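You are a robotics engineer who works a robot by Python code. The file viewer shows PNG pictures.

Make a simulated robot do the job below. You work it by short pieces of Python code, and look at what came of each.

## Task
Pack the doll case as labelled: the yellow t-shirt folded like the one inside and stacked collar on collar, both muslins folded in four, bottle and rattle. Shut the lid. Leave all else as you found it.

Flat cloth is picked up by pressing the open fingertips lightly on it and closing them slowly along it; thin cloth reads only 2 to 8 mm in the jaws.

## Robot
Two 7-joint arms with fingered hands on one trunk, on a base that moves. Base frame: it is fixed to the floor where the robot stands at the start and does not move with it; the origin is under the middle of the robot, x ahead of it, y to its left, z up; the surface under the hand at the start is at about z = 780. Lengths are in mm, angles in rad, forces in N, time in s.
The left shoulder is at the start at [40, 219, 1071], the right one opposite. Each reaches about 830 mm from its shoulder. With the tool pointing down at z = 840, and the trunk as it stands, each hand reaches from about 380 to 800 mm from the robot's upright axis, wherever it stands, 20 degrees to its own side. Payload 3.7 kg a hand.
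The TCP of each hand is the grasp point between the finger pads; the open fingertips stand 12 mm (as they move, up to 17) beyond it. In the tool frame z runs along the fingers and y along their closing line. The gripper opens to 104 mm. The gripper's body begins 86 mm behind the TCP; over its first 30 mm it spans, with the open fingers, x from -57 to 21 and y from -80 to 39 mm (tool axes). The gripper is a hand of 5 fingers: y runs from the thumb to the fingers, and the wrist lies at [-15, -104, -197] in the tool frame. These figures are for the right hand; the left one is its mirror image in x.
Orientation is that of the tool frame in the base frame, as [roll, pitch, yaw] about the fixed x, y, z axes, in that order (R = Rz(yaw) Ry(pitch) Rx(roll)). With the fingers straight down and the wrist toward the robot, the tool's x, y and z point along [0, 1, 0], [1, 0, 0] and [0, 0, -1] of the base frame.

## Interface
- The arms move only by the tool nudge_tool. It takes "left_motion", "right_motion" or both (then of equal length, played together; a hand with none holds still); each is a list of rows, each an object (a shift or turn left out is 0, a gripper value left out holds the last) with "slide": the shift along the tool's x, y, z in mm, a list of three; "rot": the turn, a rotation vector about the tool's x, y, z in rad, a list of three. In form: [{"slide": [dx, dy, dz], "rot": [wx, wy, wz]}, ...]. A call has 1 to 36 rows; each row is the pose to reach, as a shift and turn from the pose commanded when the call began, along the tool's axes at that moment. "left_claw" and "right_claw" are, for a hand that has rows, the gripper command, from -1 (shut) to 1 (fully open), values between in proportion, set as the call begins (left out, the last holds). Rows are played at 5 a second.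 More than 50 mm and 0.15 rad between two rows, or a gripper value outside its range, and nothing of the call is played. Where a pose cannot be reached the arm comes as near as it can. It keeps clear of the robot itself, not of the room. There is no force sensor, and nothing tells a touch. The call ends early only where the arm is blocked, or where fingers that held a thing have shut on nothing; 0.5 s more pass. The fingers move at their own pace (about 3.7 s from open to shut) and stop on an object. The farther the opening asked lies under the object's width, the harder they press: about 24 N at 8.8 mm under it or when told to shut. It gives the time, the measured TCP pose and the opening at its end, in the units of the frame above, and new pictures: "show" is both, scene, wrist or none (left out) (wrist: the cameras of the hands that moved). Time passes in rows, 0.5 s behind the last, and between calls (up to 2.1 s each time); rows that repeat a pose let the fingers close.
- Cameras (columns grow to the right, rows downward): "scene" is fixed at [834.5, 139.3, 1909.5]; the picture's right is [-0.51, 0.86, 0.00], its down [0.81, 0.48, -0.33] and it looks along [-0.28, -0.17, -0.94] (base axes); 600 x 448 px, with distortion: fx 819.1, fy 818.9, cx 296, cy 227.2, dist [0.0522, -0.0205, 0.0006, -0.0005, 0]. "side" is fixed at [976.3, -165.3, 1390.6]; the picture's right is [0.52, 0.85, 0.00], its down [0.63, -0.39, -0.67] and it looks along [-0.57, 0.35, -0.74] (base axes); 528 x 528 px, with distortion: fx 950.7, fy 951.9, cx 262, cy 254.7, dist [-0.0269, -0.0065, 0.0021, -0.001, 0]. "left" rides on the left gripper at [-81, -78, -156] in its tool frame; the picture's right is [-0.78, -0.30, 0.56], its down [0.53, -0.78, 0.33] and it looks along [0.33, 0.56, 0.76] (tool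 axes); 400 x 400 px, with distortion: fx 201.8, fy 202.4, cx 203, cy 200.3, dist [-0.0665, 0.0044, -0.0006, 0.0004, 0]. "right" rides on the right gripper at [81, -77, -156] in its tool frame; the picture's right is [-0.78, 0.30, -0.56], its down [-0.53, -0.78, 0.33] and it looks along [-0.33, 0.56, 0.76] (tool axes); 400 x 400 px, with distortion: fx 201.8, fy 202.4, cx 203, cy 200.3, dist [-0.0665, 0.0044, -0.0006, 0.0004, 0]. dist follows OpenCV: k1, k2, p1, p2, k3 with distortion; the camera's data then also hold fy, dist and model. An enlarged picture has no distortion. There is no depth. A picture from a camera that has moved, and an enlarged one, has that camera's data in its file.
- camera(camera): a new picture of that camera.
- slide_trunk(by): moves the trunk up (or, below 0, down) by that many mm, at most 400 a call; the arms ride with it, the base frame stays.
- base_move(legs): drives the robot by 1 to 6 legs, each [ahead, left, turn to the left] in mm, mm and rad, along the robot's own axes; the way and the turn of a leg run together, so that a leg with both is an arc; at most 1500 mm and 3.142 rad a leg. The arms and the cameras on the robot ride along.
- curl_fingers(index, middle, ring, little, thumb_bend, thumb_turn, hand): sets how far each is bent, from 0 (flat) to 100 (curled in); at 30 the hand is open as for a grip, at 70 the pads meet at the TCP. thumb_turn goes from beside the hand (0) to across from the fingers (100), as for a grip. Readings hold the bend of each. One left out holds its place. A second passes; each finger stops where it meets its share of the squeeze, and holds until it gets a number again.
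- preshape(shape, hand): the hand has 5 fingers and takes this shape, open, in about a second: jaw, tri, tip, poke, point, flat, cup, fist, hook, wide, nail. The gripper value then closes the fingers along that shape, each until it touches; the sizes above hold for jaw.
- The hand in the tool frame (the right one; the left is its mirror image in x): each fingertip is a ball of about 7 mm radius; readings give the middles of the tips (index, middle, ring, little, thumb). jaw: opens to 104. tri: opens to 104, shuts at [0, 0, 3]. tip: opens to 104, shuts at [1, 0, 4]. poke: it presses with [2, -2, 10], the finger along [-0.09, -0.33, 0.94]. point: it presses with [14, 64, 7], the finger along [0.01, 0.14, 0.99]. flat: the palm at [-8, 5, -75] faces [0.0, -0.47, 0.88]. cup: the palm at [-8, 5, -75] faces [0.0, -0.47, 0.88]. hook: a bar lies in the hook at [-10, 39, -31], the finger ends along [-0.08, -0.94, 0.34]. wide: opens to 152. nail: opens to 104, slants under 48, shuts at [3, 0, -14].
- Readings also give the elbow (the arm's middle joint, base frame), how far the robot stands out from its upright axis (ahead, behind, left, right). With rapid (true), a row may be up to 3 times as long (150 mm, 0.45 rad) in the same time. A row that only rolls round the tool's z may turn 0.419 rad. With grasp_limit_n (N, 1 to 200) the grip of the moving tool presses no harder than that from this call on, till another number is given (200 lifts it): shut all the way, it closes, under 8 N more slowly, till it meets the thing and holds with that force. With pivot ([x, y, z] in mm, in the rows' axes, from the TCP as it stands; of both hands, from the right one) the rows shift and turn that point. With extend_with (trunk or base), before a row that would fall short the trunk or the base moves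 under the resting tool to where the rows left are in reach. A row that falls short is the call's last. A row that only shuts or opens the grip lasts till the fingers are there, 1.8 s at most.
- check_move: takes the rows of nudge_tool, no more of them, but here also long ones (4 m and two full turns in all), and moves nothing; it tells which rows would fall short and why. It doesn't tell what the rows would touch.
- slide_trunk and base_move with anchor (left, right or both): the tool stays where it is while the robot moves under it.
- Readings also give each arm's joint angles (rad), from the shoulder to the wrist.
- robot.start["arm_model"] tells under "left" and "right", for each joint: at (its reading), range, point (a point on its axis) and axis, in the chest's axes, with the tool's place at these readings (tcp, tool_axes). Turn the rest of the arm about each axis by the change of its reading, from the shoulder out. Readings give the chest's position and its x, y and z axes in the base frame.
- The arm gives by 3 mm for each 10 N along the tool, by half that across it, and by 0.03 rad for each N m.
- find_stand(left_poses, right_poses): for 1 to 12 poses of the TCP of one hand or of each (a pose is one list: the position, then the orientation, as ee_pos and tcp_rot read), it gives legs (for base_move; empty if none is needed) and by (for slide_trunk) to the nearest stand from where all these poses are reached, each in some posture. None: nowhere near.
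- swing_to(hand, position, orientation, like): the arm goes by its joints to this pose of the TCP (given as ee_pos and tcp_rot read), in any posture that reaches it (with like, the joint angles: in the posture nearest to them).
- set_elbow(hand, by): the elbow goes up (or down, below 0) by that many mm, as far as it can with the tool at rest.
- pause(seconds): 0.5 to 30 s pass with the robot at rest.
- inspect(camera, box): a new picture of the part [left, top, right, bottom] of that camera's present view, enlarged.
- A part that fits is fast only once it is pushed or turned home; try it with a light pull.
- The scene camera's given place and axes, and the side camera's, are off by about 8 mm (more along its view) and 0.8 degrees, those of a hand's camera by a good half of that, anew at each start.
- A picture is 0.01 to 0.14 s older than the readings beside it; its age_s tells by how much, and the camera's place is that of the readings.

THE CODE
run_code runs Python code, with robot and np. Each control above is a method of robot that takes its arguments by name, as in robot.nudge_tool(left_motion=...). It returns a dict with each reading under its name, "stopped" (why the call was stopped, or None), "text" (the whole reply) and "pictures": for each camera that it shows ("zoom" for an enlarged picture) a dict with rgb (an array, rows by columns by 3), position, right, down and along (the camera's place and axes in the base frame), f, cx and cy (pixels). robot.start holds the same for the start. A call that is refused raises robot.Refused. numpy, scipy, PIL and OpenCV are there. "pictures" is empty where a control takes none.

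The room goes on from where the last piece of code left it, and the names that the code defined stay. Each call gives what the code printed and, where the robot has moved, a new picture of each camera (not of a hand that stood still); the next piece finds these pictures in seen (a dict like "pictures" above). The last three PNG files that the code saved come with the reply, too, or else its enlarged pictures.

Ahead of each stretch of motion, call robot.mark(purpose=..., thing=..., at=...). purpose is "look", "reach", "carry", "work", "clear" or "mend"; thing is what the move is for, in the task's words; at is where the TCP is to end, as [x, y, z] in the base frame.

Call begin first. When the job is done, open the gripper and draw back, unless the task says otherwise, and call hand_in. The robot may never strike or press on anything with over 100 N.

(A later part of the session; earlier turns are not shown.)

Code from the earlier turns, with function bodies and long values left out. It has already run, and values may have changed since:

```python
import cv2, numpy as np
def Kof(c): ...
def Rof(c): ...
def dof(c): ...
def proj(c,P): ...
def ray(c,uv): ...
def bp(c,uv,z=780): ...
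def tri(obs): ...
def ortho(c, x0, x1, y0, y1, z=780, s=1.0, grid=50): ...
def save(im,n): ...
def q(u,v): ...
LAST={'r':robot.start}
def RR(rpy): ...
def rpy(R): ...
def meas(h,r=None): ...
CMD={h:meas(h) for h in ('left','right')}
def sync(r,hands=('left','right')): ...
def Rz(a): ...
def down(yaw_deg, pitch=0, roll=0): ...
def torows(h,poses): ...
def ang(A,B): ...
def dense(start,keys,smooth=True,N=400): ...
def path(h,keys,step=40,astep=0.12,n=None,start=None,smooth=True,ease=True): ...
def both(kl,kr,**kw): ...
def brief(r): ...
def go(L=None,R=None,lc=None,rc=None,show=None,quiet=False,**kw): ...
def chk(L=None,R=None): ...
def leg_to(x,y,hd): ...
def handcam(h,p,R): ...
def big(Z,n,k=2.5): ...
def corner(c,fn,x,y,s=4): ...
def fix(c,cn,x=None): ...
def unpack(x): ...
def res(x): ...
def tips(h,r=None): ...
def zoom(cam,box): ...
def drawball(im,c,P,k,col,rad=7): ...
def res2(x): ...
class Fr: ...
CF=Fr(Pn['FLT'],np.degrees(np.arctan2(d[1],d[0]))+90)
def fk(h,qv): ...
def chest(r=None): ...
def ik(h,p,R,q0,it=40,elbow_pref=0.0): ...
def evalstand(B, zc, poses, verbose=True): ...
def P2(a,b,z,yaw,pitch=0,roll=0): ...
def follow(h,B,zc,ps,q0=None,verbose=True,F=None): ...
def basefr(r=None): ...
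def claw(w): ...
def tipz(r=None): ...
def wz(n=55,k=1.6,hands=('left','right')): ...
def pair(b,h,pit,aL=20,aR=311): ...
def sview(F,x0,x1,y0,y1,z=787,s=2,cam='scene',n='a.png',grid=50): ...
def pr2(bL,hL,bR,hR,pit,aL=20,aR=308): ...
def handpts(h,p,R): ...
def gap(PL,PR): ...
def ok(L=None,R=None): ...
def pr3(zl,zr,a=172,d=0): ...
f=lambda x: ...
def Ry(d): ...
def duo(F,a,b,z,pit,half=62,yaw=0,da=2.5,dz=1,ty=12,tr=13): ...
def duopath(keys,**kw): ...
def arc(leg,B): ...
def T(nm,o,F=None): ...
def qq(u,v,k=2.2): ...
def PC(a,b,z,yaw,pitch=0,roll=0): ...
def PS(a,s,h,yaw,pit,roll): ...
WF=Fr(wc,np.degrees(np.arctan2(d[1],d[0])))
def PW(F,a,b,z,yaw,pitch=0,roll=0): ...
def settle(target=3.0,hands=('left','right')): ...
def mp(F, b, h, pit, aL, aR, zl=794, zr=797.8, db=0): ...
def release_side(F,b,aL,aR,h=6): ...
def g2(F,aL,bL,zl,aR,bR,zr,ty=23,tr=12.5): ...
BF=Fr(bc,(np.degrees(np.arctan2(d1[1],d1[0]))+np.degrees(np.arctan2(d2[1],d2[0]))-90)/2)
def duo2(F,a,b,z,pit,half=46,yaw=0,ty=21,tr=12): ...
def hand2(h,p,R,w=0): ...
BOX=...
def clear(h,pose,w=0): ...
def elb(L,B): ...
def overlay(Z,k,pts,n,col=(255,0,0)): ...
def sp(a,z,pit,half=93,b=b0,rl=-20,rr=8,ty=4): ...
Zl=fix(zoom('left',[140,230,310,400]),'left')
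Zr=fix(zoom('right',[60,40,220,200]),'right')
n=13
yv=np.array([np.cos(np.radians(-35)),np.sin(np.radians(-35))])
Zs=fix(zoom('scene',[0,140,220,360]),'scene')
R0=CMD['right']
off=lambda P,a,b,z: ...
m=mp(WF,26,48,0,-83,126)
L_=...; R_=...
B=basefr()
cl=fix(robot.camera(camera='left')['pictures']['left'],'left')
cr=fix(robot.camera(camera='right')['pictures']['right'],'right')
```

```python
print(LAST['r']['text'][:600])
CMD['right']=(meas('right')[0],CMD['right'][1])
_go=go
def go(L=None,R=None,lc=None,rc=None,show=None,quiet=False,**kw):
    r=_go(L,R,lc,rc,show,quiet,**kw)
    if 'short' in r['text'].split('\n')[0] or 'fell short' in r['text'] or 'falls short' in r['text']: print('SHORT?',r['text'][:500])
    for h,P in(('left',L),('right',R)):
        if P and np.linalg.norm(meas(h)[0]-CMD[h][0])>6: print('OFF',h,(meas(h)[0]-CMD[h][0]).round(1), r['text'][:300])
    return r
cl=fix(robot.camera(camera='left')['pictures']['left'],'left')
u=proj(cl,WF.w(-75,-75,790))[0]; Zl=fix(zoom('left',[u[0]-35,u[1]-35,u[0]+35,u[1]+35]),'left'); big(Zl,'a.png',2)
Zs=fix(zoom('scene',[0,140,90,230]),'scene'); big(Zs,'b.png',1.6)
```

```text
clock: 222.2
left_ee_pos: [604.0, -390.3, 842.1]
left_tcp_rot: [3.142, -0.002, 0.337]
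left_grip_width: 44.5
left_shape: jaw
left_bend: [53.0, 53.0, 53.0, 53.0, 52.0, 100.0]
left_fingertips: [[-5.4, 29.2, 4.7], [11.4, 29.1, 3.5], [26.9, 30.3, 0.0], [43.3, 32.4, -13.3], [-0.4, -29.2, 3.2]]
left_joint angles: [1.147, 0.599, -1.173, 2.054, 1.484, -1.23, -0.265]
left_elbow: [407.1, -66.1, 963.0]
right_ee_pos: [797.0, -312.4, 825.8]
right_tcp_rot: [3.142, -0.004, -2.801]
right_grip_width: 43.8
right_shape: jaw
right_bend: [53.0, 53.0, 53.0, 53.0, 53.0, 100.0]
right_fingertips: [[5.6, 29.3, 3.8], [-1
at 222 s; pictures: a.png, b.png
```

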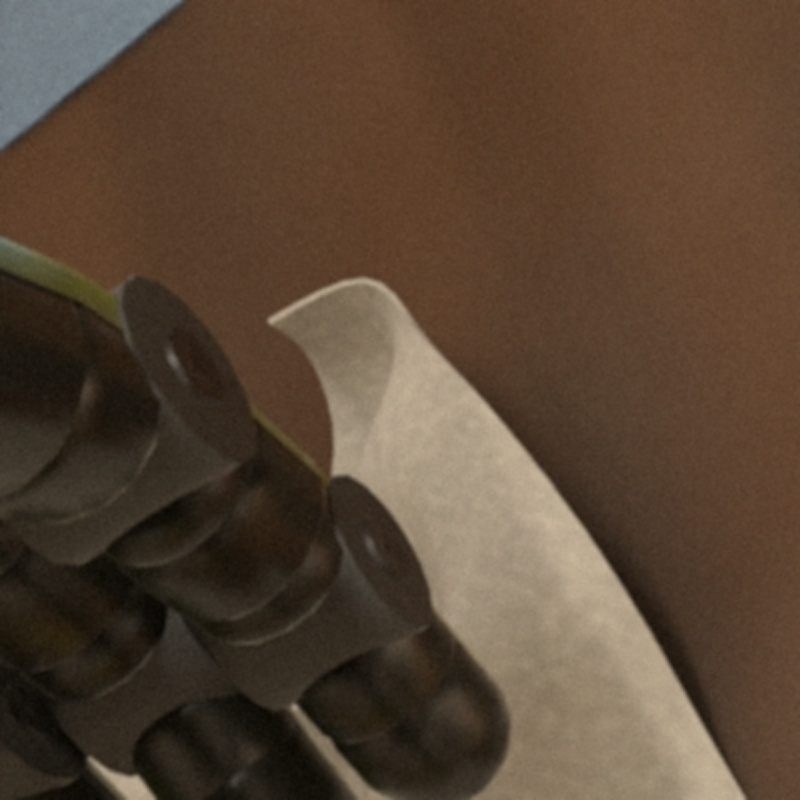

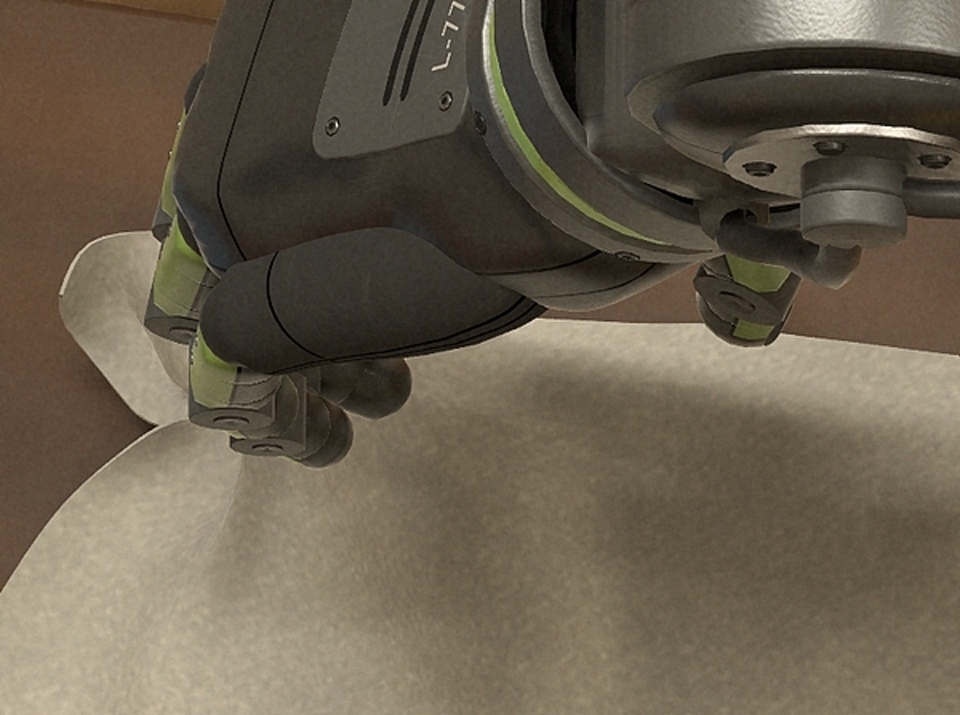

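```python
robot.mark(purpose='mend',thing='white muslin, pinch mid-line',at=[float(x) for x in WF.w(-73,26,792)])
aL,aR=-73,122
g=mp(WF,26,0,0,aL,aR,zl=791.3,zr=794.5,db=6); h1=mp(WF,26,14,0,aL,aR,db=6)
L_,R_=both([h1[0],g[0]],[h1[1],g[1]],step=18)
ok(L_,R_)
r=go(L_,R_); tipz(); s=settle()
print([WF.l(t).round(0) for t in tips('left')],[WF.l(t).round(0) for t in tips('right')])
```

```text
t=223.4 stopped=None
 left: [ 614.2 -387.2  793.2] err=[ 0.7 -0.4  1.9] aerr=0.007 w=44.5 q=[1.066, 0.6, -1.237, 1.983, 1.419, -1.143, -0.361] el=[398.0, -69.1, 944.0]
 right: [ 795.3 -315.5  797.8] err=[-0.3  1.1  3.3] aerr=0.006 w=43.8 q=[1.361, 0.276, -1.426, 1.047, 1.847, -1.098, -0.901] el=[701.9, -668.0, 1008.1]
 base [273.2, -527.6, 0.377] chest [277.8, -527.9, 1068.9]
  left tips z-7 [782.4 782.9 786.5 799.9 782.8] bend [54.0, 53.0, 53.0, 53.0, 52.0, 100.0] tool [[-6.3, 28.7, 3.9], [11.4, 29.1, 3.5], [-0.4, -29.2, 3.2]]
  right tips z-7 [787.4 786.9 790.9 803.3 787.9] bend [54.0, 54.0, 53.0, 53.0, 53.0, 100.0] tool [[5.5, 27.7, 3.6], [-10.9, 29.0, 4.1], [0.7, -30.0, 2.7]]
left give 1.9
right give 3.3
[array([-79.,  -3., 789.]), array([-61.,  -4., 790.]), array([-46.,  -5., 793.]), array([-29.,  -7., 807.]), array([-73.,  55., 790.])] [array([117.,  61., 794.]), array([133.,  62., 794.]), array([150.,  63., 798.]), array([164.,  65., 810.]), array([121.,   3., 795.])]
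at 223 s; pictures: scene, right, left, side
```

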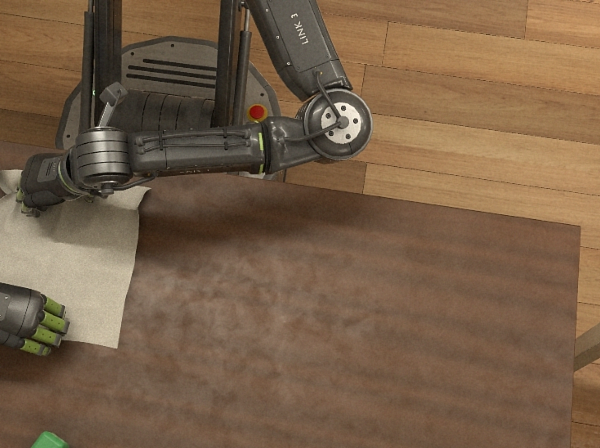

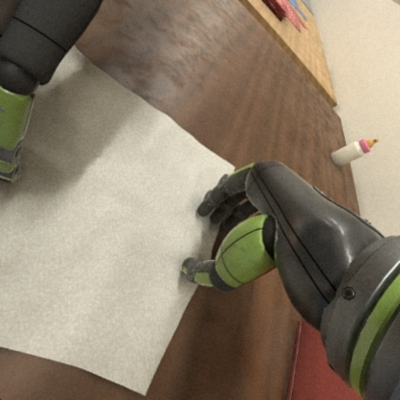

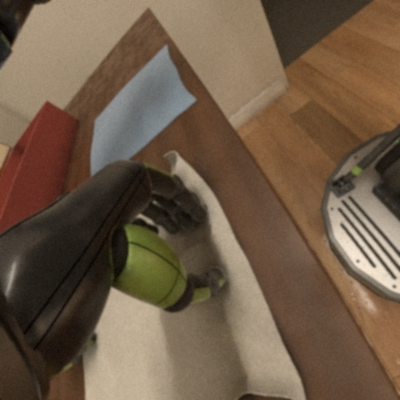

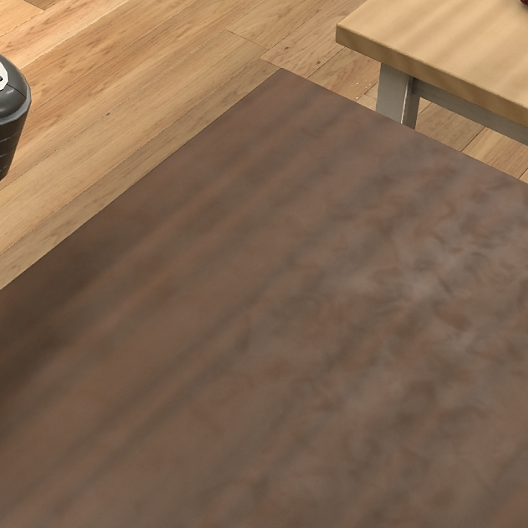

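```python
r=go([s['left']]*10,[s['right']]*10,lc=-1,rc=-1,quiet=True)
robot.mark(purpose='mend',thing='white muslin, first fold',at=[float(x) for x in WF.w(-73,30,914)])
L_,R_=duopath([mp(WF,28,40,0,aL,aR,db=4),mp(WF,32,122,0,aL,aR,db=0)],step=22)
ok(L_,R_)
r=go(L_,R_)
Zs=fix(zoom('scene',[0,140,220,360]),'scene'); big(Zs,'a.png',2)
for h in('left','right'): big(robot.camera(camera=h)['pictures'][h],h+'.png',2.0)
```

```text
t=228.3 stopped=None
 left: [ 611.8 -380.6  916.3] err=[0.2 0.5 0.3] aerr=0.003 w=0.0 q=[1.3, 0.579, -1.089, 2.016, 1.646, -1.335, -0.234] el=[423.1, -64.0, 1005.0]
 right: [ 795.2 -316.4  920.6] err=[-0.4  0.2  0.8] aerr=0.005 w=0.0 q=[1.571, 0.283, -1.381, 1.07, 1.925, -1.265, -0.785] el=[707.9, -667.9, 1073.1]
 base [273.2, -527.6, 0.377] chest [279.0, -527.1, 1068.6]
at 229 s; pictures: scene, right, left, side, a.png, left.png, right.png
```

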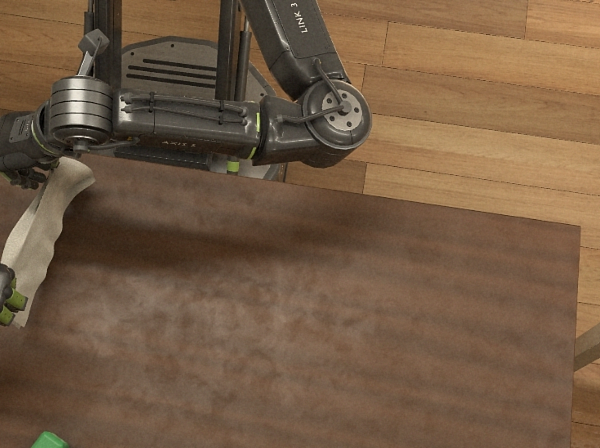

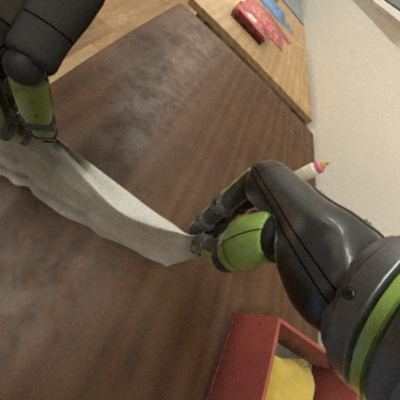

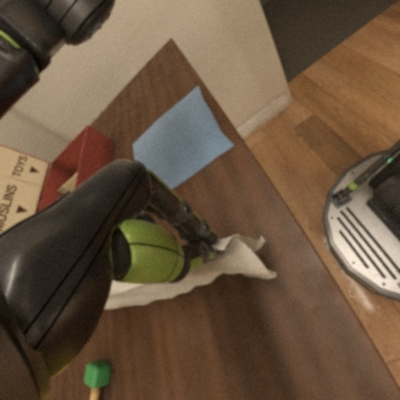

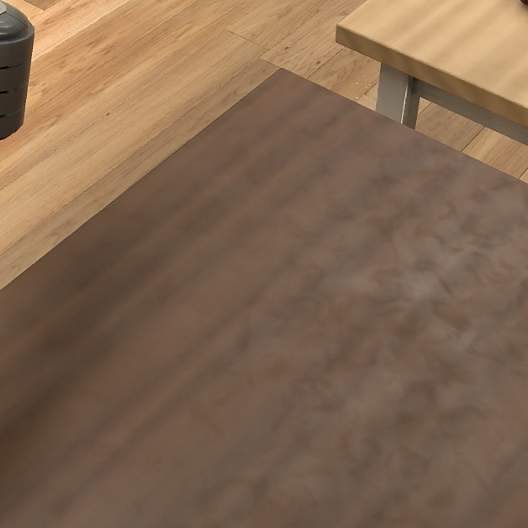

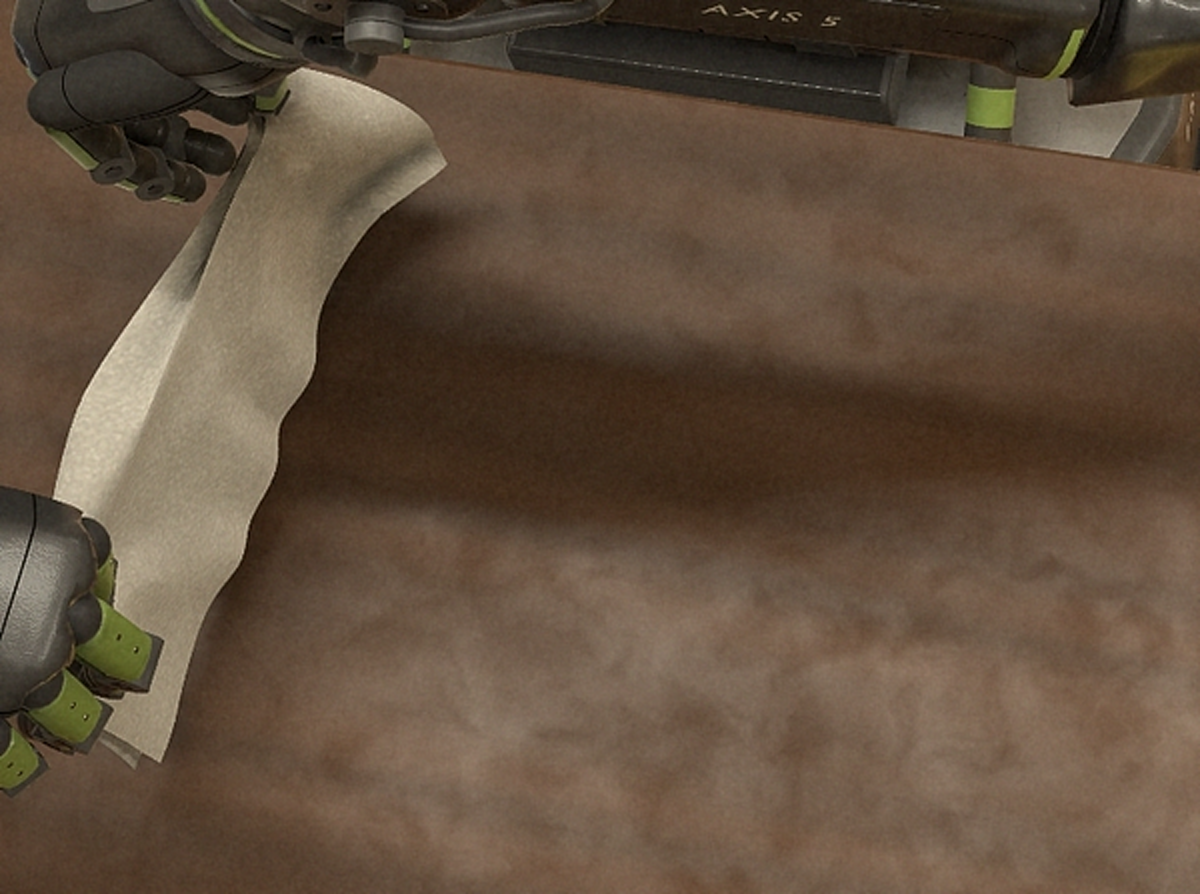

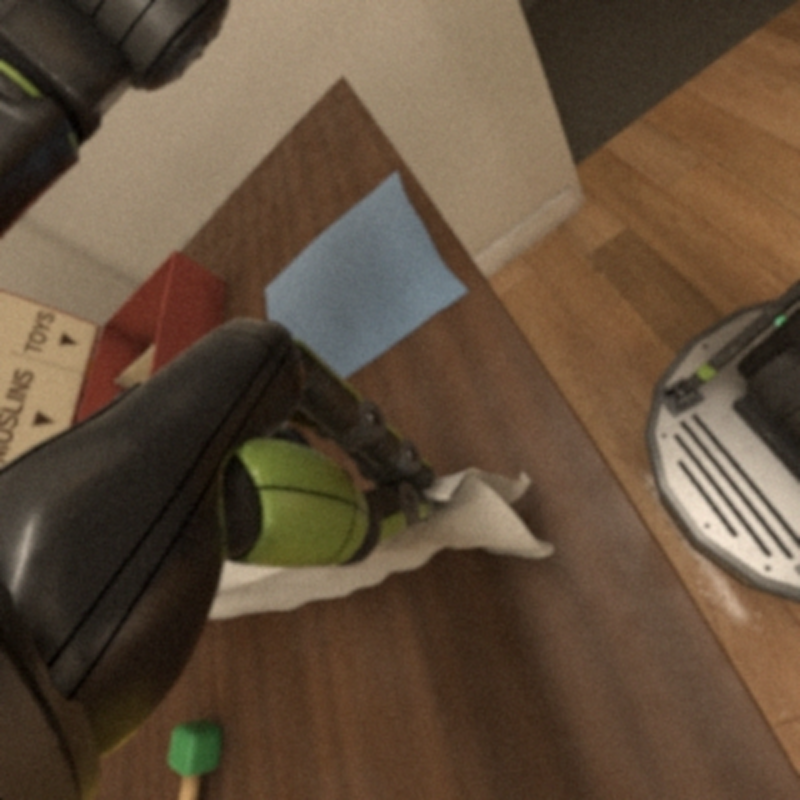

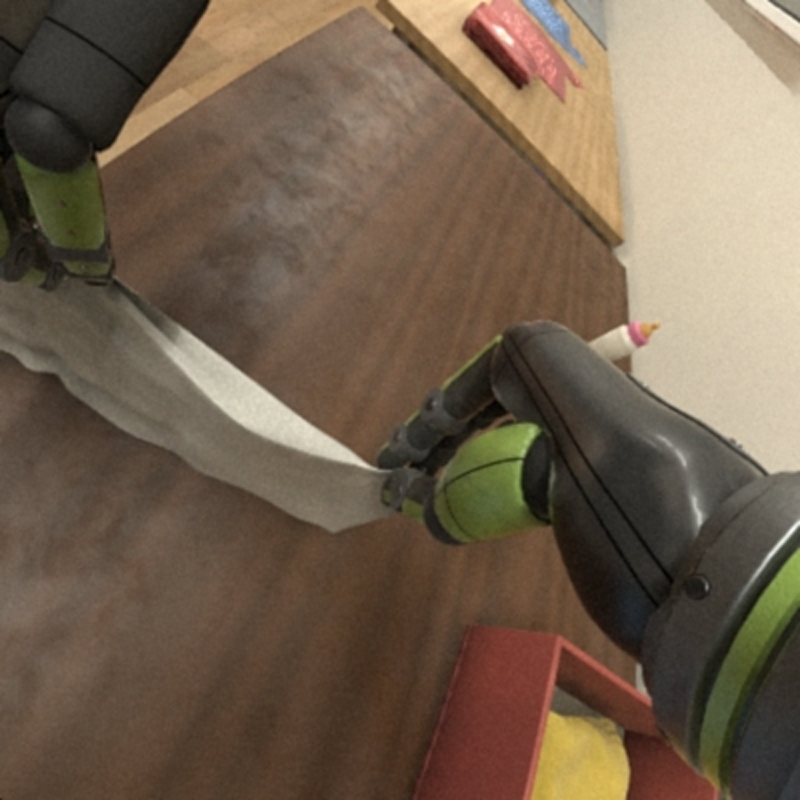

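```python
b=32
keys=[mp(WF,b-d,h,-p,aL,aR) for d,h,p in ((14,104,6),(32,90,10),(68,56,16),(104,24,20),(126,9,20),(135,6,20))]
L_,R_=duopath(keys,step=20); print(len(L_))
ok(L_,R_)
r=go(L_,R_)
sview(WF,-150,200,-200,100,z=787,s=2.4,n='a.png')
for h in('left','right'): big(robot.camera(camera=h)['pictures'][h],h+'.png',2.0)
```

```text
10
t=232.4 stopped=None
 left: [ 657.8 -508.3  800. ] err=[1.6 0.2 0. ] aerr=0.005 w=0.0 q=[1.319, 0.005, -1.45, 1.578, 1.333, -1.391, -0.063] el=[526.0, -213.9, 993.1]
 right: [ 840.5 -443.9  804.3] err=[0.3 0.1 0.5] aerr=0.007 w=0.0 q=[1.152, 0.639, -1.162, 1.117, 2.152, -1.183, -1.321] el=[687.0, -789.1, 969.0]
 base [273.2, -527.6, 0.377] chest [279.5, -529.1, 1069.4]
at 232 s; pictures: scene, right, left, side, a.png, left.png, right.png
```

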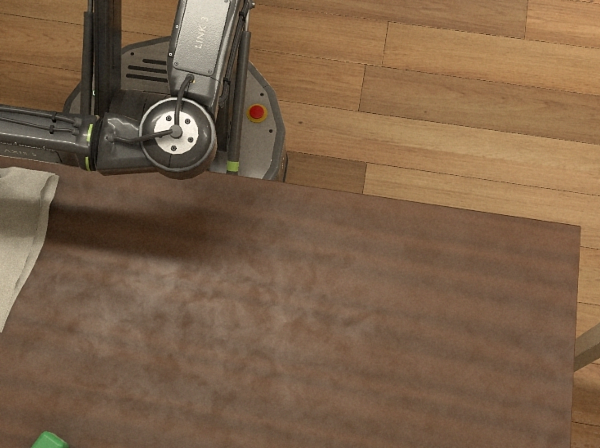

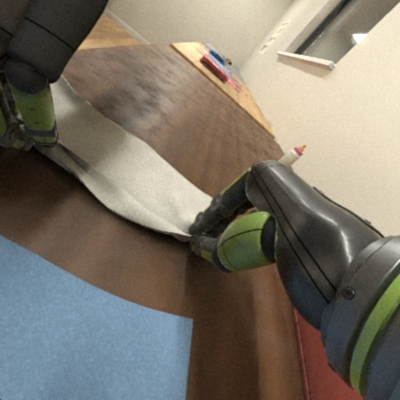

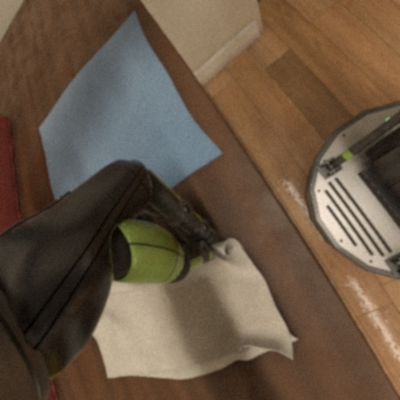

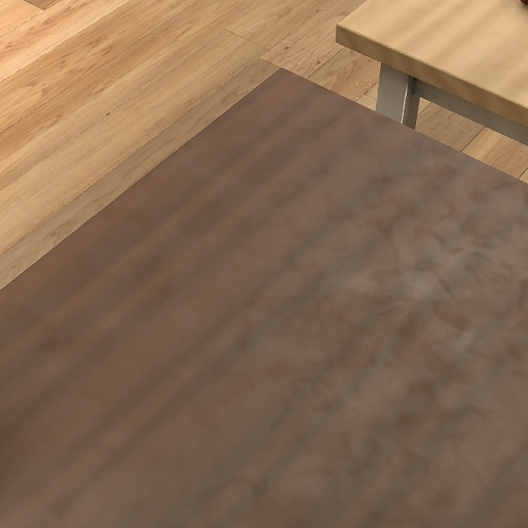

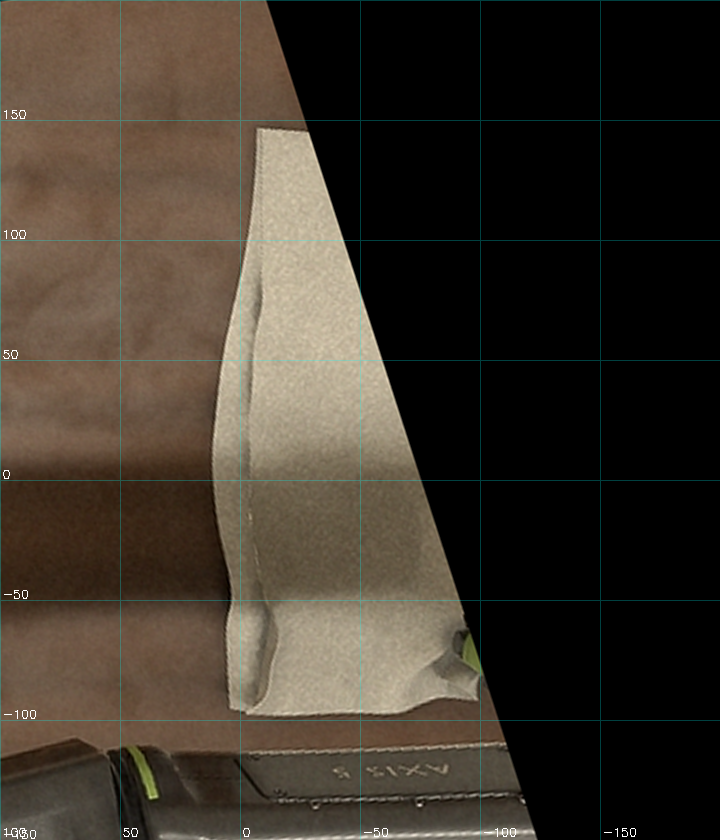

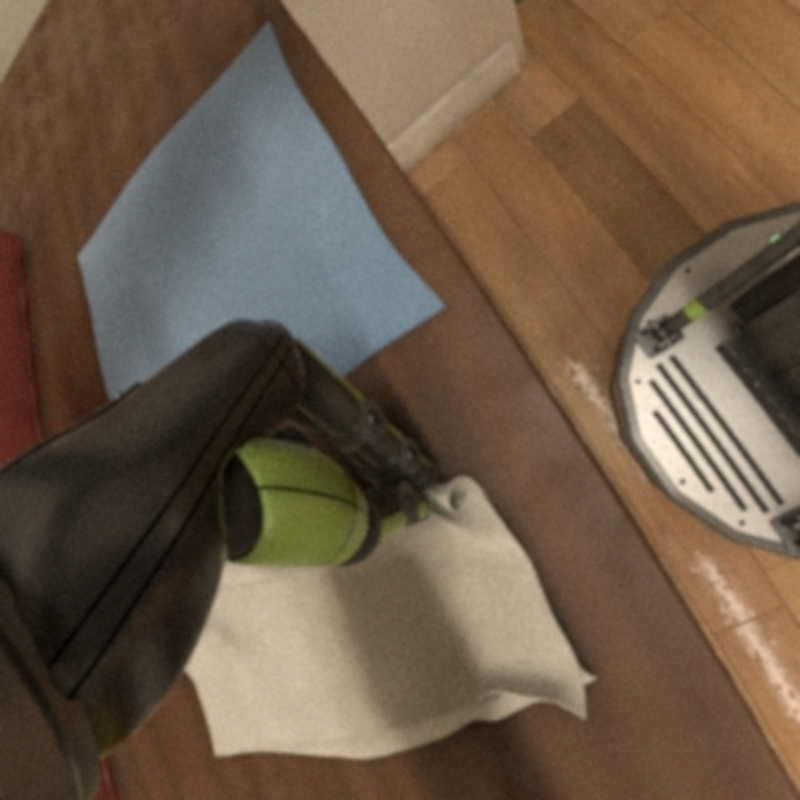

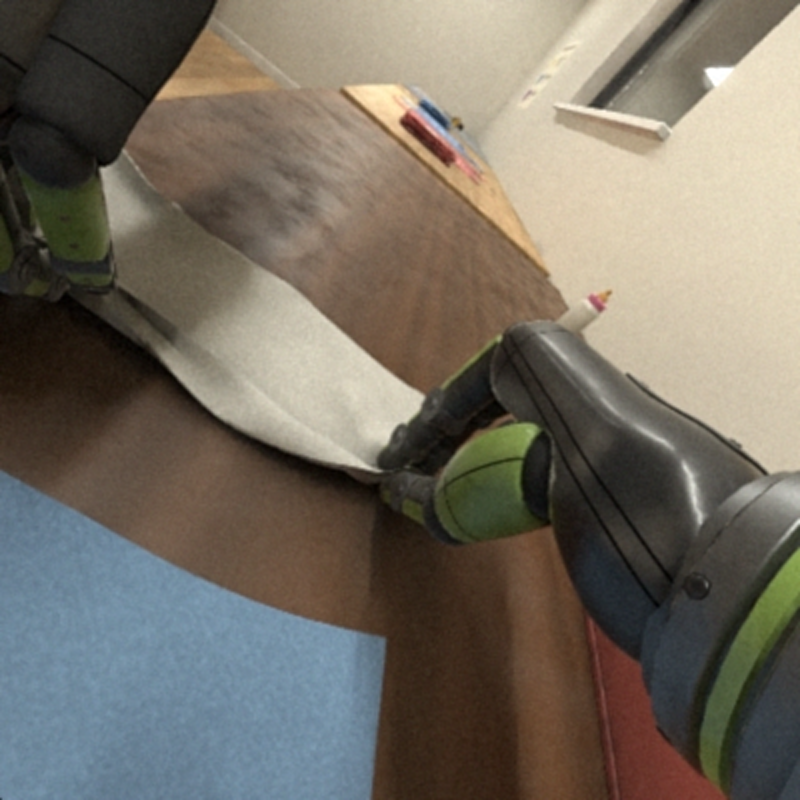

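```python
from scipy.optimize import minimize
def hp(h,p,R):
    m=1 if h=='right' else -1
    S=[((81,-77,-156),21),((66,-76,-156),9),((55,-76,-156),8),((43,-75,-156),8),((30,-74,-156),10),((-15,-104,-197),48),((-15,-71,-153),40),((-15,-40,-112),38),((-15,-5,-80),37),((5,30,-45),16),((-38,25,-50),20),((0,-50,-55),22),((4,30,0),10),((0,-30,0),10),((-35,15,-10),14)]
    return np.array([p+R@(np.array(c)*[m,1,1]) for c,_ in S]),np.array([r_ for _,r_ in S])
def gap2(pl,pr):
    A,ra=hp('left',*pl); Bq,rb=hp('right',*pr); D=np.linalg.norm(A[:,None]-Bq[None],axis=2)-ra[:,None]-rb[None]
    return D.min(),np.unravel_index(D.argmin(),D.shape)
def pose_x(x,half=39):
    return (np.array([0,half,0.]),down(-x[0],x[1],-x[2])),(np.array([0,-half,0.]),down(x[3],x[4],x[5]))
rng=np.random.default_rng(0)
for half in (38,40,42):
    res=[]
    for k in range(30):
        f=lambda x:((x[0]/14)**4+(x[3]/14)**4+(x[2]/8)**4+(x[5]/8)**4+((x[1]-0.15*x[2])/2.5)**4+((x[4]-0.15*x[5])/2.5)**4)
        o=minimize(f,rng.uniform([0,-4,0,0,-4,0],[25,4,15,25,4,15]),constraints={'type':'ineq','fun':lambda x:gap2(*pose_x(x,half))[0]-8},method='SLSQP')
        if o.success: res.append((round(o.fun,2),o.x.round(1).tolist(),gap2(*pose_x(o.x,half))[1]))
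    res.sort(); print(half,res[0],res[-1])
print(gap2(*pose_x([23,4,12.5,23,4,12.5],46)), gap2(*pose_x([17,5,14,17,5,14],40.5)))
```

```text
38 (np.float64(10.19), [-14.3, -1.7, 8.4, 17.3, 4.3, 9.3], (np.int64(0), np.int64(3))) (np.float64(20.91), [22.9, 2.1, -8.2, 11.3, -1.3, 12.6], (np.int64(3), np.int64(0)))
40 (np.float64(8.7), [-14.3, -1.6, 7.9, 16.7, 4.1, 8.9], (np.int64(0), np.int64(3))) (np.float64(19.27), [22.7, 2.2, -7.5, 8.3, -1.4, 12.3], (np.int64(3), np.int64(0)))
42 (np.float64(7.42), [-14.4, -1.6, 7.4, 16.0, 3.9, 8.5], (np.int64(0), np.int64(3))) (np.float64(160.49), [39.6, 6.8, 22.3, -7.9, 0.5, -18.6], (np.int64(0), np.int64(5)))
(np.float64(35.85791905274519), (np.int64(0), np.int64(0))) (np.float64(14.428748854252838), (np.int64(0), np.int64(0)))
at 232 s; pictures: none, as the robot has not moved
```

```python
def du(F,a,b,z,pit,half=39,yaw=0,ty=16,tr=15,da=2,dz=2,p0=0):
    Rf=F.R@Rz(np.radians(yaw)); c=F.w(a,b,z)
    return ((c+Rf@np.array([-da,half,-dz]),Rf@Ry(-pit)@down(-ty,p0,-tr)),(c+Rf@np.array([da,-half,dz]),Rf@Ry(-pit)@down(ty,p0,tr)))
Bs=Fr(BF.w(-362,-20,0)[:2],BF.deg-6); print(Bs.w(0,0,0),Bs.deg,WF.l(Bs.w(0,0,0)),CF.l(Bs.w(0,0,0)))
ks=[du(WF,24,-55,850,0,p0=4),du(WF,24,-55,798,0,p0=4),du(WF,24,-60,930,5,p0=4),du(WF,150,-200,1010,12,p0=4,yaw=-4),du(CF,50,-325,1020,16,p0=4),du(CF,140,-325,985,25,p0=4),du(CF,190,-325,912,29,p0=4),du(CF,135,-325,878,24,p0=4),du(CF,108,-325,850,11,p0=4),du(CF,92,-325,817,1,p0=4)]
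follow('left',Bs,1069,[k[0] for k in ks],F=CF); follow('right',Bs,1069,[k[1] for k in ks],F=CF)
print([round(gap2(*k)[0]) for k in ks]); print([(clear('left',k[0]),clear('right',k[1])) for k in ks[4:]])
print(BOX)
```

```text
[ 460.76217401 -796.48378634    0.        ] 13.896377349593195 [-352.73531478 -310.09473682    0.        ] [-593.8217923 -407.9350199    0.       ]
l [-266.  -63.  848.] err 0.0 marg 0.71 reach 283 [ 0.95  1.86 -1.24  2.31  1.51 -0.51  0.39] el [ -16.  529. 1116.] wr [ 239.  414. 1027.]
l [-266.  -63.  796.] err 0.0 marg 0.78 reach 296 [ 0.81  1.79 -1.3   2.27  1.27 -0.36  0.53] el [   6.  533. 1108.] wr [239. 414. 975.]
l [-265.  -68.  928.] err 0.0 marg 0.61 reach 267 [ 1.02  1.96 -1.04  2.37  1.7  -0.61  0.35] el [ -45.  519. 1132.] wr [ 224.  408. 1098.]
l [-117. -188. 1008.] err 0.0 marg 0.80 reach 335 [ 1.23  1.09 -0.81  2.12  1.23 -1.21  0.74] el [ 192.  494. 1029.] wr [ 352.  288. 1163.]
l [  48. -286. 1018.] err 0.0 marg 0.94 reach 481 [ 1.42  0.56 -1.02  1.46  1.08 -1.07  0.52] el [ 315.  373. 1039.] wr [ 509.  192. 1164.]
l [ 138. -286.  983.] err 0.0 marg 0.80 reach 541 [ 1.37  0.4  -1.02  1.1   1.04 -0.76  0.27] el [ 333.  327. 1021.] wr [ 578.  188. 1105.]
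l [ 188. -286.  910.] err 0.0 marg 0.64 reach 584 [ 1.3   0.24 -0.99  0.73  1.19 -0.5  -0.1 ] el [342. 278. 996.] wr [ 619.  186. 1021.]
l [ 133. -286.  876.] err 0.0 marg 0.80 reach 542 [ 1.18  0.4  -1.04  1.09  0.96 -0.6   0.26] el [319. 328. 967.] wr [ 575.  188. 1001.]
l [ 106. -286.  848.] err 0.0 marg 0.79 reach 546 [ 1.2   0.39 -1.04  1.06  1.09 -0.8   0.25] el [322. 323. 971.] wr [ 580.  188. 1006.]
l [  90. -286.  815.] err 0.0 marg 0.74 reach 561 [ 1.21  0.34 -1.04  0.95  1.18 -0.91  0.2 ] el [327. 309. 971.] wr [593. 187. 992.]
r [-250. -139.  852.] err 0.0 marg 0.20 reach 434 [ 1.3  -0.2  -1.49  1.69  0.62 -1.43  1.56] el [ 334. -136.  989.] wr [ 269.  147. 1031.]
r [-250. -139.  800.] err 0.0 marg 0.21 reach 442 [ 1.18 -0.19 -1.56  1.66  0.51 -1.37  1.56] el [ 323. -140.  953.] wr [269. 147. 979.]
r [-250. -144.  932.] err 0.0 marg 0.21 reach 421 [ 1.62 -0.2  -1.51  1.76  0.83 -1.42  1.69] el [ 345. -138. 1088.] wr [ 254.  141. 1102.]
r [-107. -265. 1012.] err 0.0 marg 0.63 reach 415 [ 1.75  0.23 -1.45  1.78  0.94 -1.25  1.4 ] el [ 346. -271. 1128.] wr [ 363.   20. 1167.]
r [  52. -364. 1022.] err 0.0 marg 0.76 reach 493 [ 1.64  0.36 -1.35  1.4   0.97 -1.02  0.94] el [ 341. -313. 1095.] wr [ 499.  -77. 1168.]
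r [ 142. -364.  987.] err 0.0 marg 0.63 reach 549 [ 1.51  0.23 -1.3   1.04  0.82 -0.74  0.75] el [ 352. -271. 1057.] wr [ 568.  -80. 1109.]
r [ 192. -364.  914.] err 0.0 marg 0.47 reach 590 [ 1.39  0.07 -1.27  0.67  0.81 -0.45  0.56] el [ 352. -223. 1020.] wr [ 610.  -82. 1025.]
r [ 137. -364.  880.] err 0.0 marg 0.62 reach 549 [ 1.28  0.22 -1.23  1.04  0.6  -0.65  0.79] el [ 341. -269.  987.] wr [ 565.  -80. 1005.]
r [ 110. -364.  852.] err 0.0 marg 0.60 reach 553 [ 1.29  0.2  -1.21  1.01  0.85 -0.8   0.67] el [ 342. -264.  989.] wr [ 571.  -80. 1010.]
r [  94. -364.  819.] err 0.0 marg 0.55 reach 568 [ 1.28  0.15 -1.19  0.89  1.01 -0.87  0.56] el [ 343. -249.  986.] wr [584. -81. 996.]
[12, 12, 12, 12, 12, 12, 12, 12, 12, 12]
[(('front', 133), ('front', 138)), (('lid', 64), ('lid', 60)), (('lid', 17), ('lid', 13)), (('d1', 41), ('d2', 44)), (('d1', 15), ('d2', 17)), (('d1', 3), ('d2', 4))]
{'front': ((0, 8), (-528, -4), (780, 877)), 'back': ((230, 237), (-528, -4), (780, 877)), 'left': ((0, 237), (-12, -4), (780, 877)), 'right': ((0, 237), (-528, -520), (780, 877)), 'd1': ((0, 237), (-229, -222), (780, 841)), 'd2': ((0, 237), (-428, -421), (780, 841)), 'lid': ((238, 262), (-528, -4), (877, 1120))}
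at 232 s; pictures: none, as the robot has not moved
```

```python
def release_side2(F,b,aL,aR,sg=1,h=6):
    ks=[mp(F,b+sg*d,h+e,20*sg,aL,aR) for d,e in ((1,1),(4,3),(8,5),(13,9),(18,16),(22,28))]
    return [k[0] for k in ks],[k[1] for k in ks]
robot.mark(purpose='mend',thing='white muslin, regrip for second fold',at=[float(x) for x in WF.w(22,-16,865)])
L_,R_=release_side2(WF,b-135,aL,aR,-1)
hv=du(WF,24,-55,868,0,p0=4,half=46)
L2=path('left',[PW(WF,-55,-90,865,-68,-8,-5),PW(WF,-15,-25,872,-38,0,-12),hv[0]],start=L_[-1],n=12)
R2=path('right',[PW(WF,112,-130,868,68,10,5),PW(WF,70,-118,876,38,6,12),hv[1]],start=R_[-1],n=12)
L_+=L2; R_+=R2
print([round(gap2(a_,b_)[0]) for a_,b_ in zip(L_,R_)])
ok(L_,R_)
r=go(L_,R_,lc=claw(56),rc=claw(56))
cl=fix(robot.camera(camera='left')['pictures']['left'],'left'); cr=fix(robot.camera(camera='right')['pictures']['right'],'right')
save(ortho(WF.cam(cl),-150,200,-200,100,z=789,s=2.4,grid=50),'a.png'); save(ortho(WF.cam(cr),-150,200,-200,100,z=789,s=2.4,grid=50),'b.png')
```

```text
[92, 92, 92, 92, 92, 92, 89, 84, 82, 81, 81, 75, 74, 75, 68, 58, 39, 26]
t=236.4 stopped=None
 left: [ 715.8 -387.9  866.1] err=[1.  0.5 0.1] aerr=0.002 w=56.0 q=[1.281, 0.497, -1.325, 2.012, 0.813, -1.258, 1.258] el=[442.0, -83.0, 991.9]
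 right: [ 748.6 -474.1  871.3] err=[-0.4 -0.2  1.3] aerr=0.005 w=56.0 q=[1.41, 1.002, -1.449, 2.175, 1.002, -1.011, 1.145] el=[662.1, -888.0, 1042.0]
 base [273.2, -527.6, 0.377] chest [278.6, -528.7, 1069.0]
at 236 s; pictures: scene, right, left, side, a.png, b.png
```

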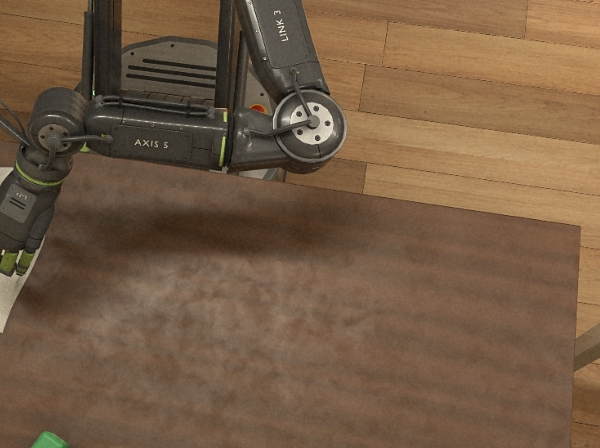

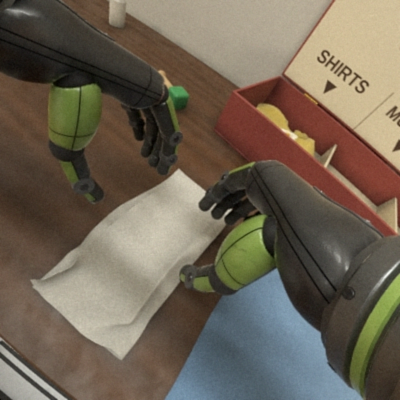

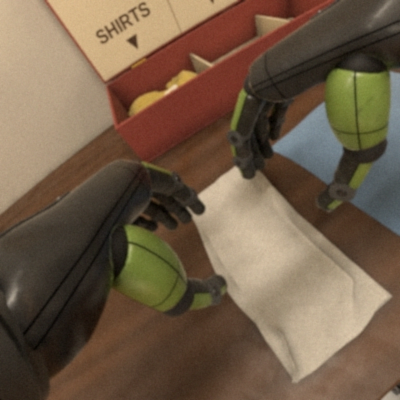

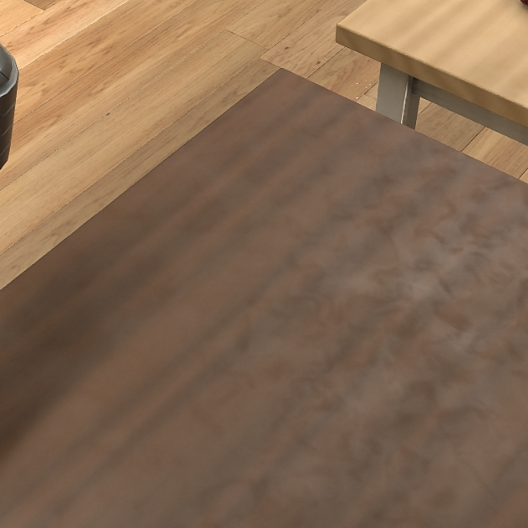

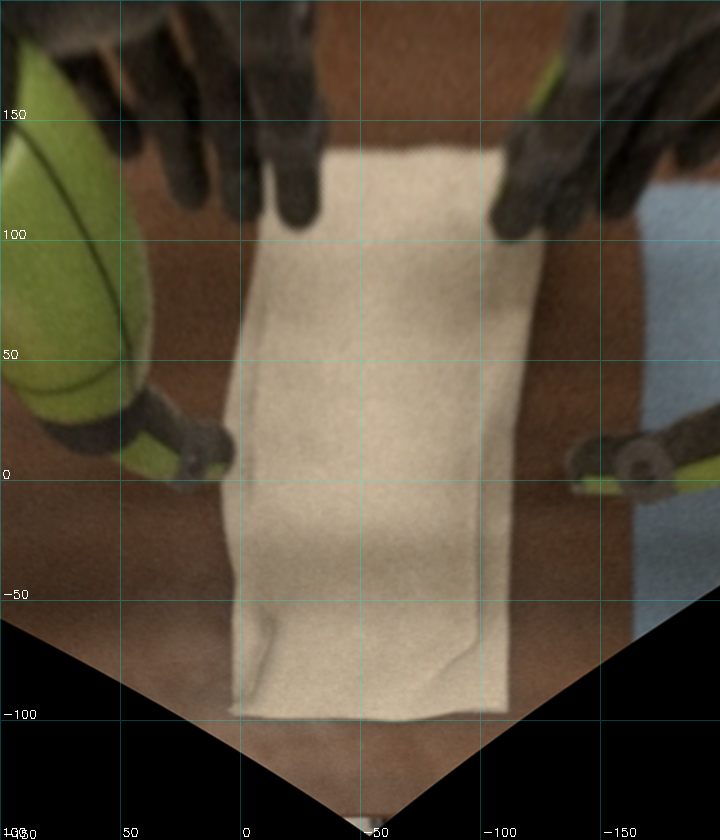

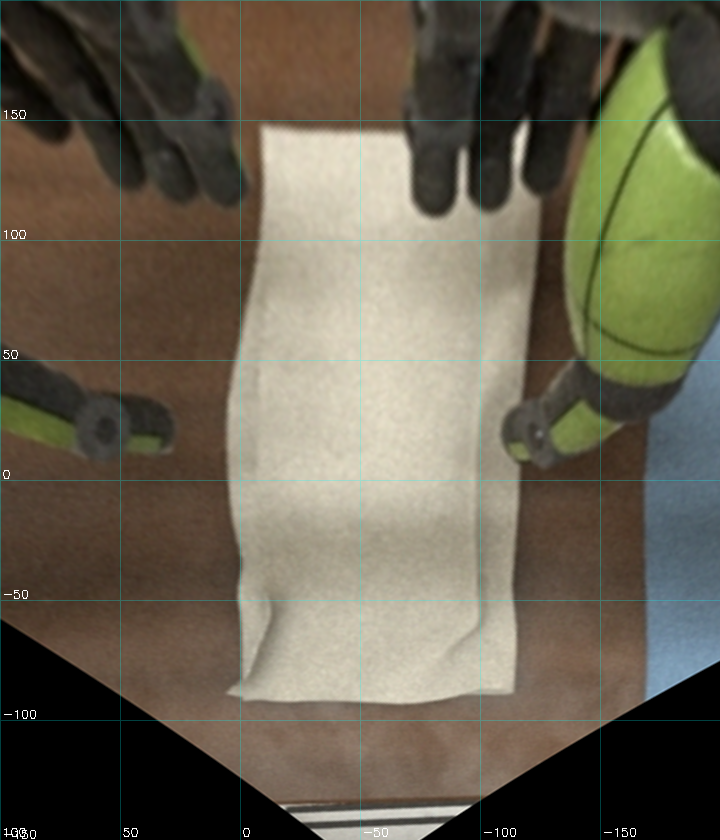

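```python
Zl=fix(zoom('left',[190,160,400,390]),'left'); big(Zl,'a.png',2.4)
Zr=fix(zoom('right',[20,160,240,380]),'right'); big(Zr,'b.png',2.4)
Zr2=fix(zoom('right',[70,280,160,370]),'right'); big(Zr2,'c.png',2.0)
```

```text
at 236 s; pictures: a.png, b.png, c.png
```

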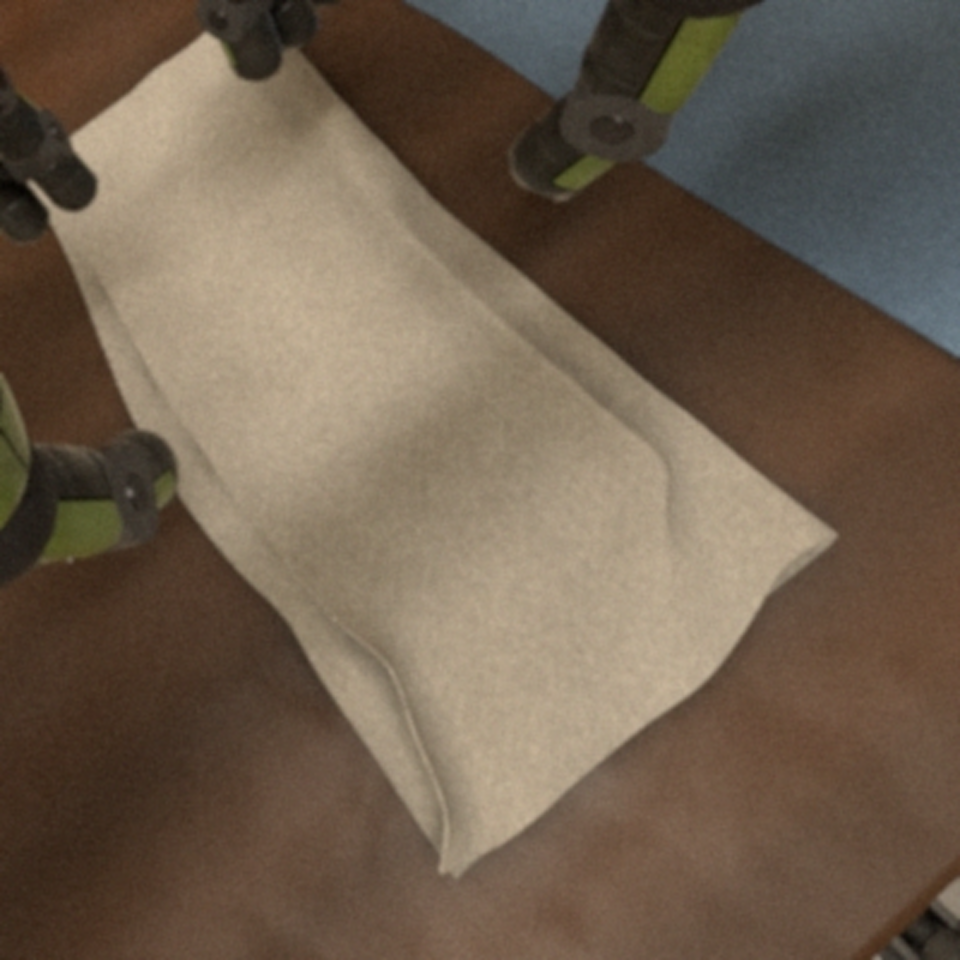

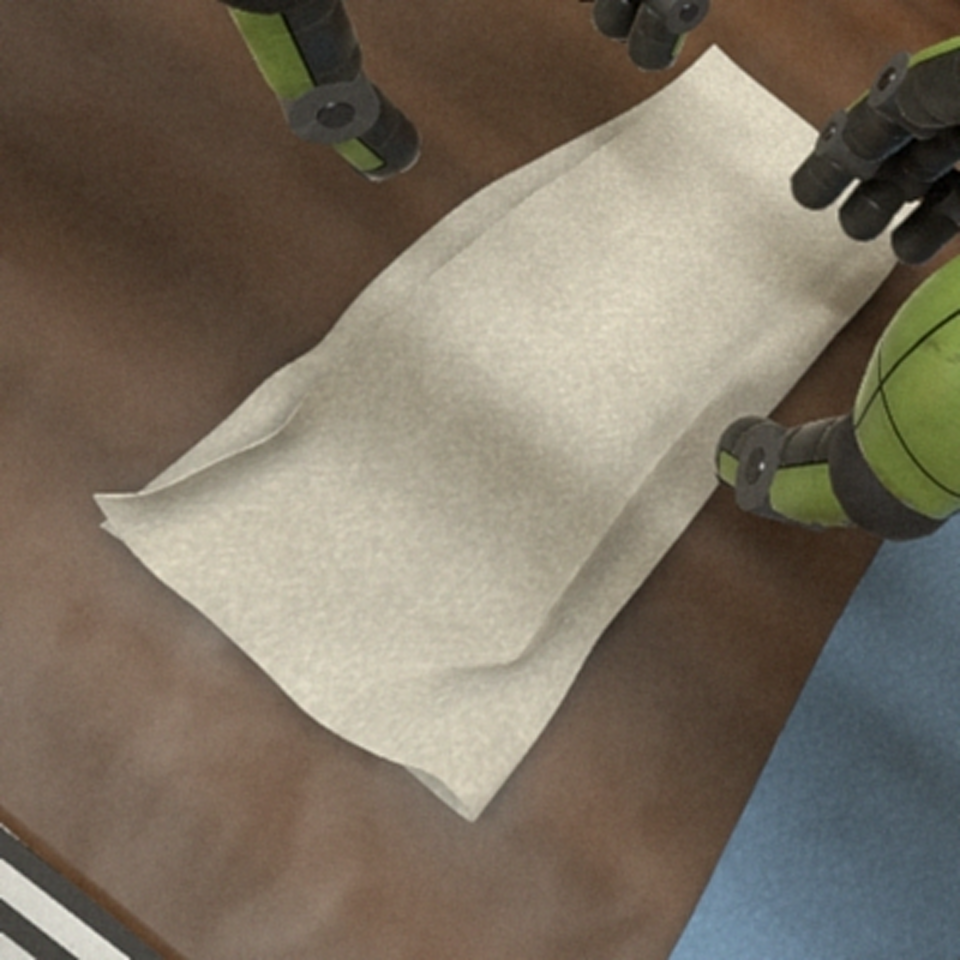

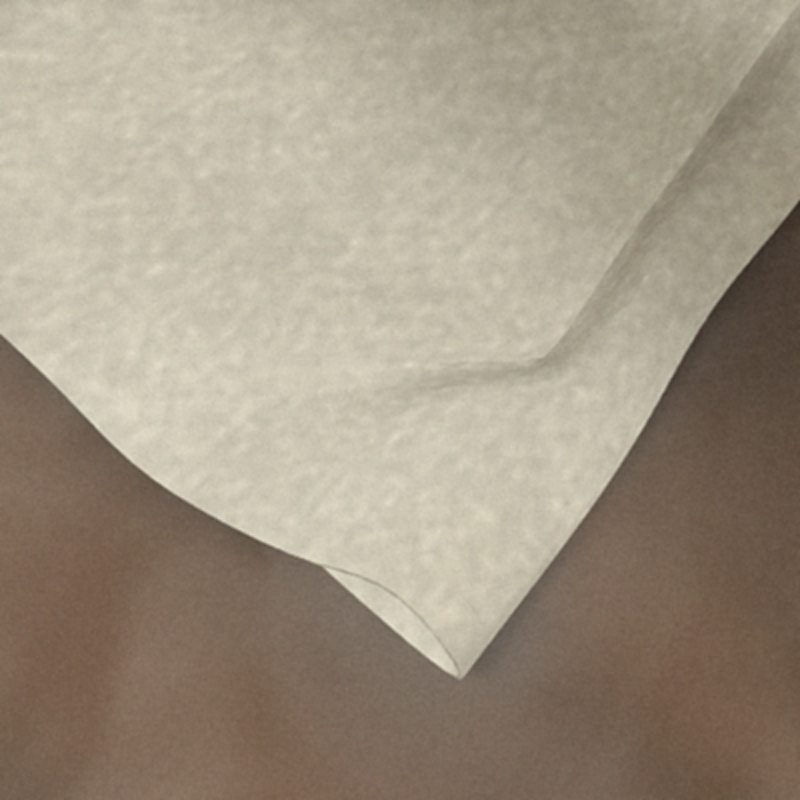

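```python
st=WF.w(-353,-235,0); leg=leg_to(st[0],st[1],np.radians(WF.deg-5)); print(leg)
robot.mark(purpose='mend',thing='white muslin, stand for packing',at=[float(x) for x in meas('left')[0]])
r=robot.base_move(legs=[leg],anchor='both'); print(r['stopped']); sync(r); brief(r)
print([WF.l(meas(h)[0]).round(1) for h in('left','right')], WF.l(basefr().w(0,0,0)), basefr().deg-WF.deg)
cl=fix(robot.camera(camera='left')['pictures']['left'],'left'); cr=fix(robot.camera(camera='right')['pictures']['right'],'right')
save(ortho(WF.cam(cl),-150,200,-200,100,z=787,s=2.4,grid=50),'a.png'); save(ortho(WF.cam(cr),-150,200,-200,100,z=790,s=2.4,grid=50),'b.png')
```

```text
[93.52339649151459, -238.71137783799537, -0.12705318076246938]
None
t=242.1 stopped=None
 left: [ 713.7 -384.7  865.4] err=[0. 0. 0.] aerr=0.000 w=56.0 q=[1.068, 1.682, -1.206, 2.452, 1.21, -0.73, 0.815] el=[332.9, -197.9, 1084.0]
 right: [ 747.4 -469.9  870.8] err=[0. 0. 0.] aerr=0.000 w=56.0 q=[1.429, 0.054, -1.52, 1.974, 0.745, -1.417, 1.648] el=[837.0, -846.0, 1026.0]
 base [435.6, -722.2, 0.25] chest [438.9, -722.2, 1069.6]
[array([ 22.2,  -5.2, 865.4]), array([ 25.8, -96.7, 870.8])] [-351.90293343 -231.66946631    0.        ] -4.996952966759217
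at 242 s; pictures: scene, right, left, side, a.png, b.png
```

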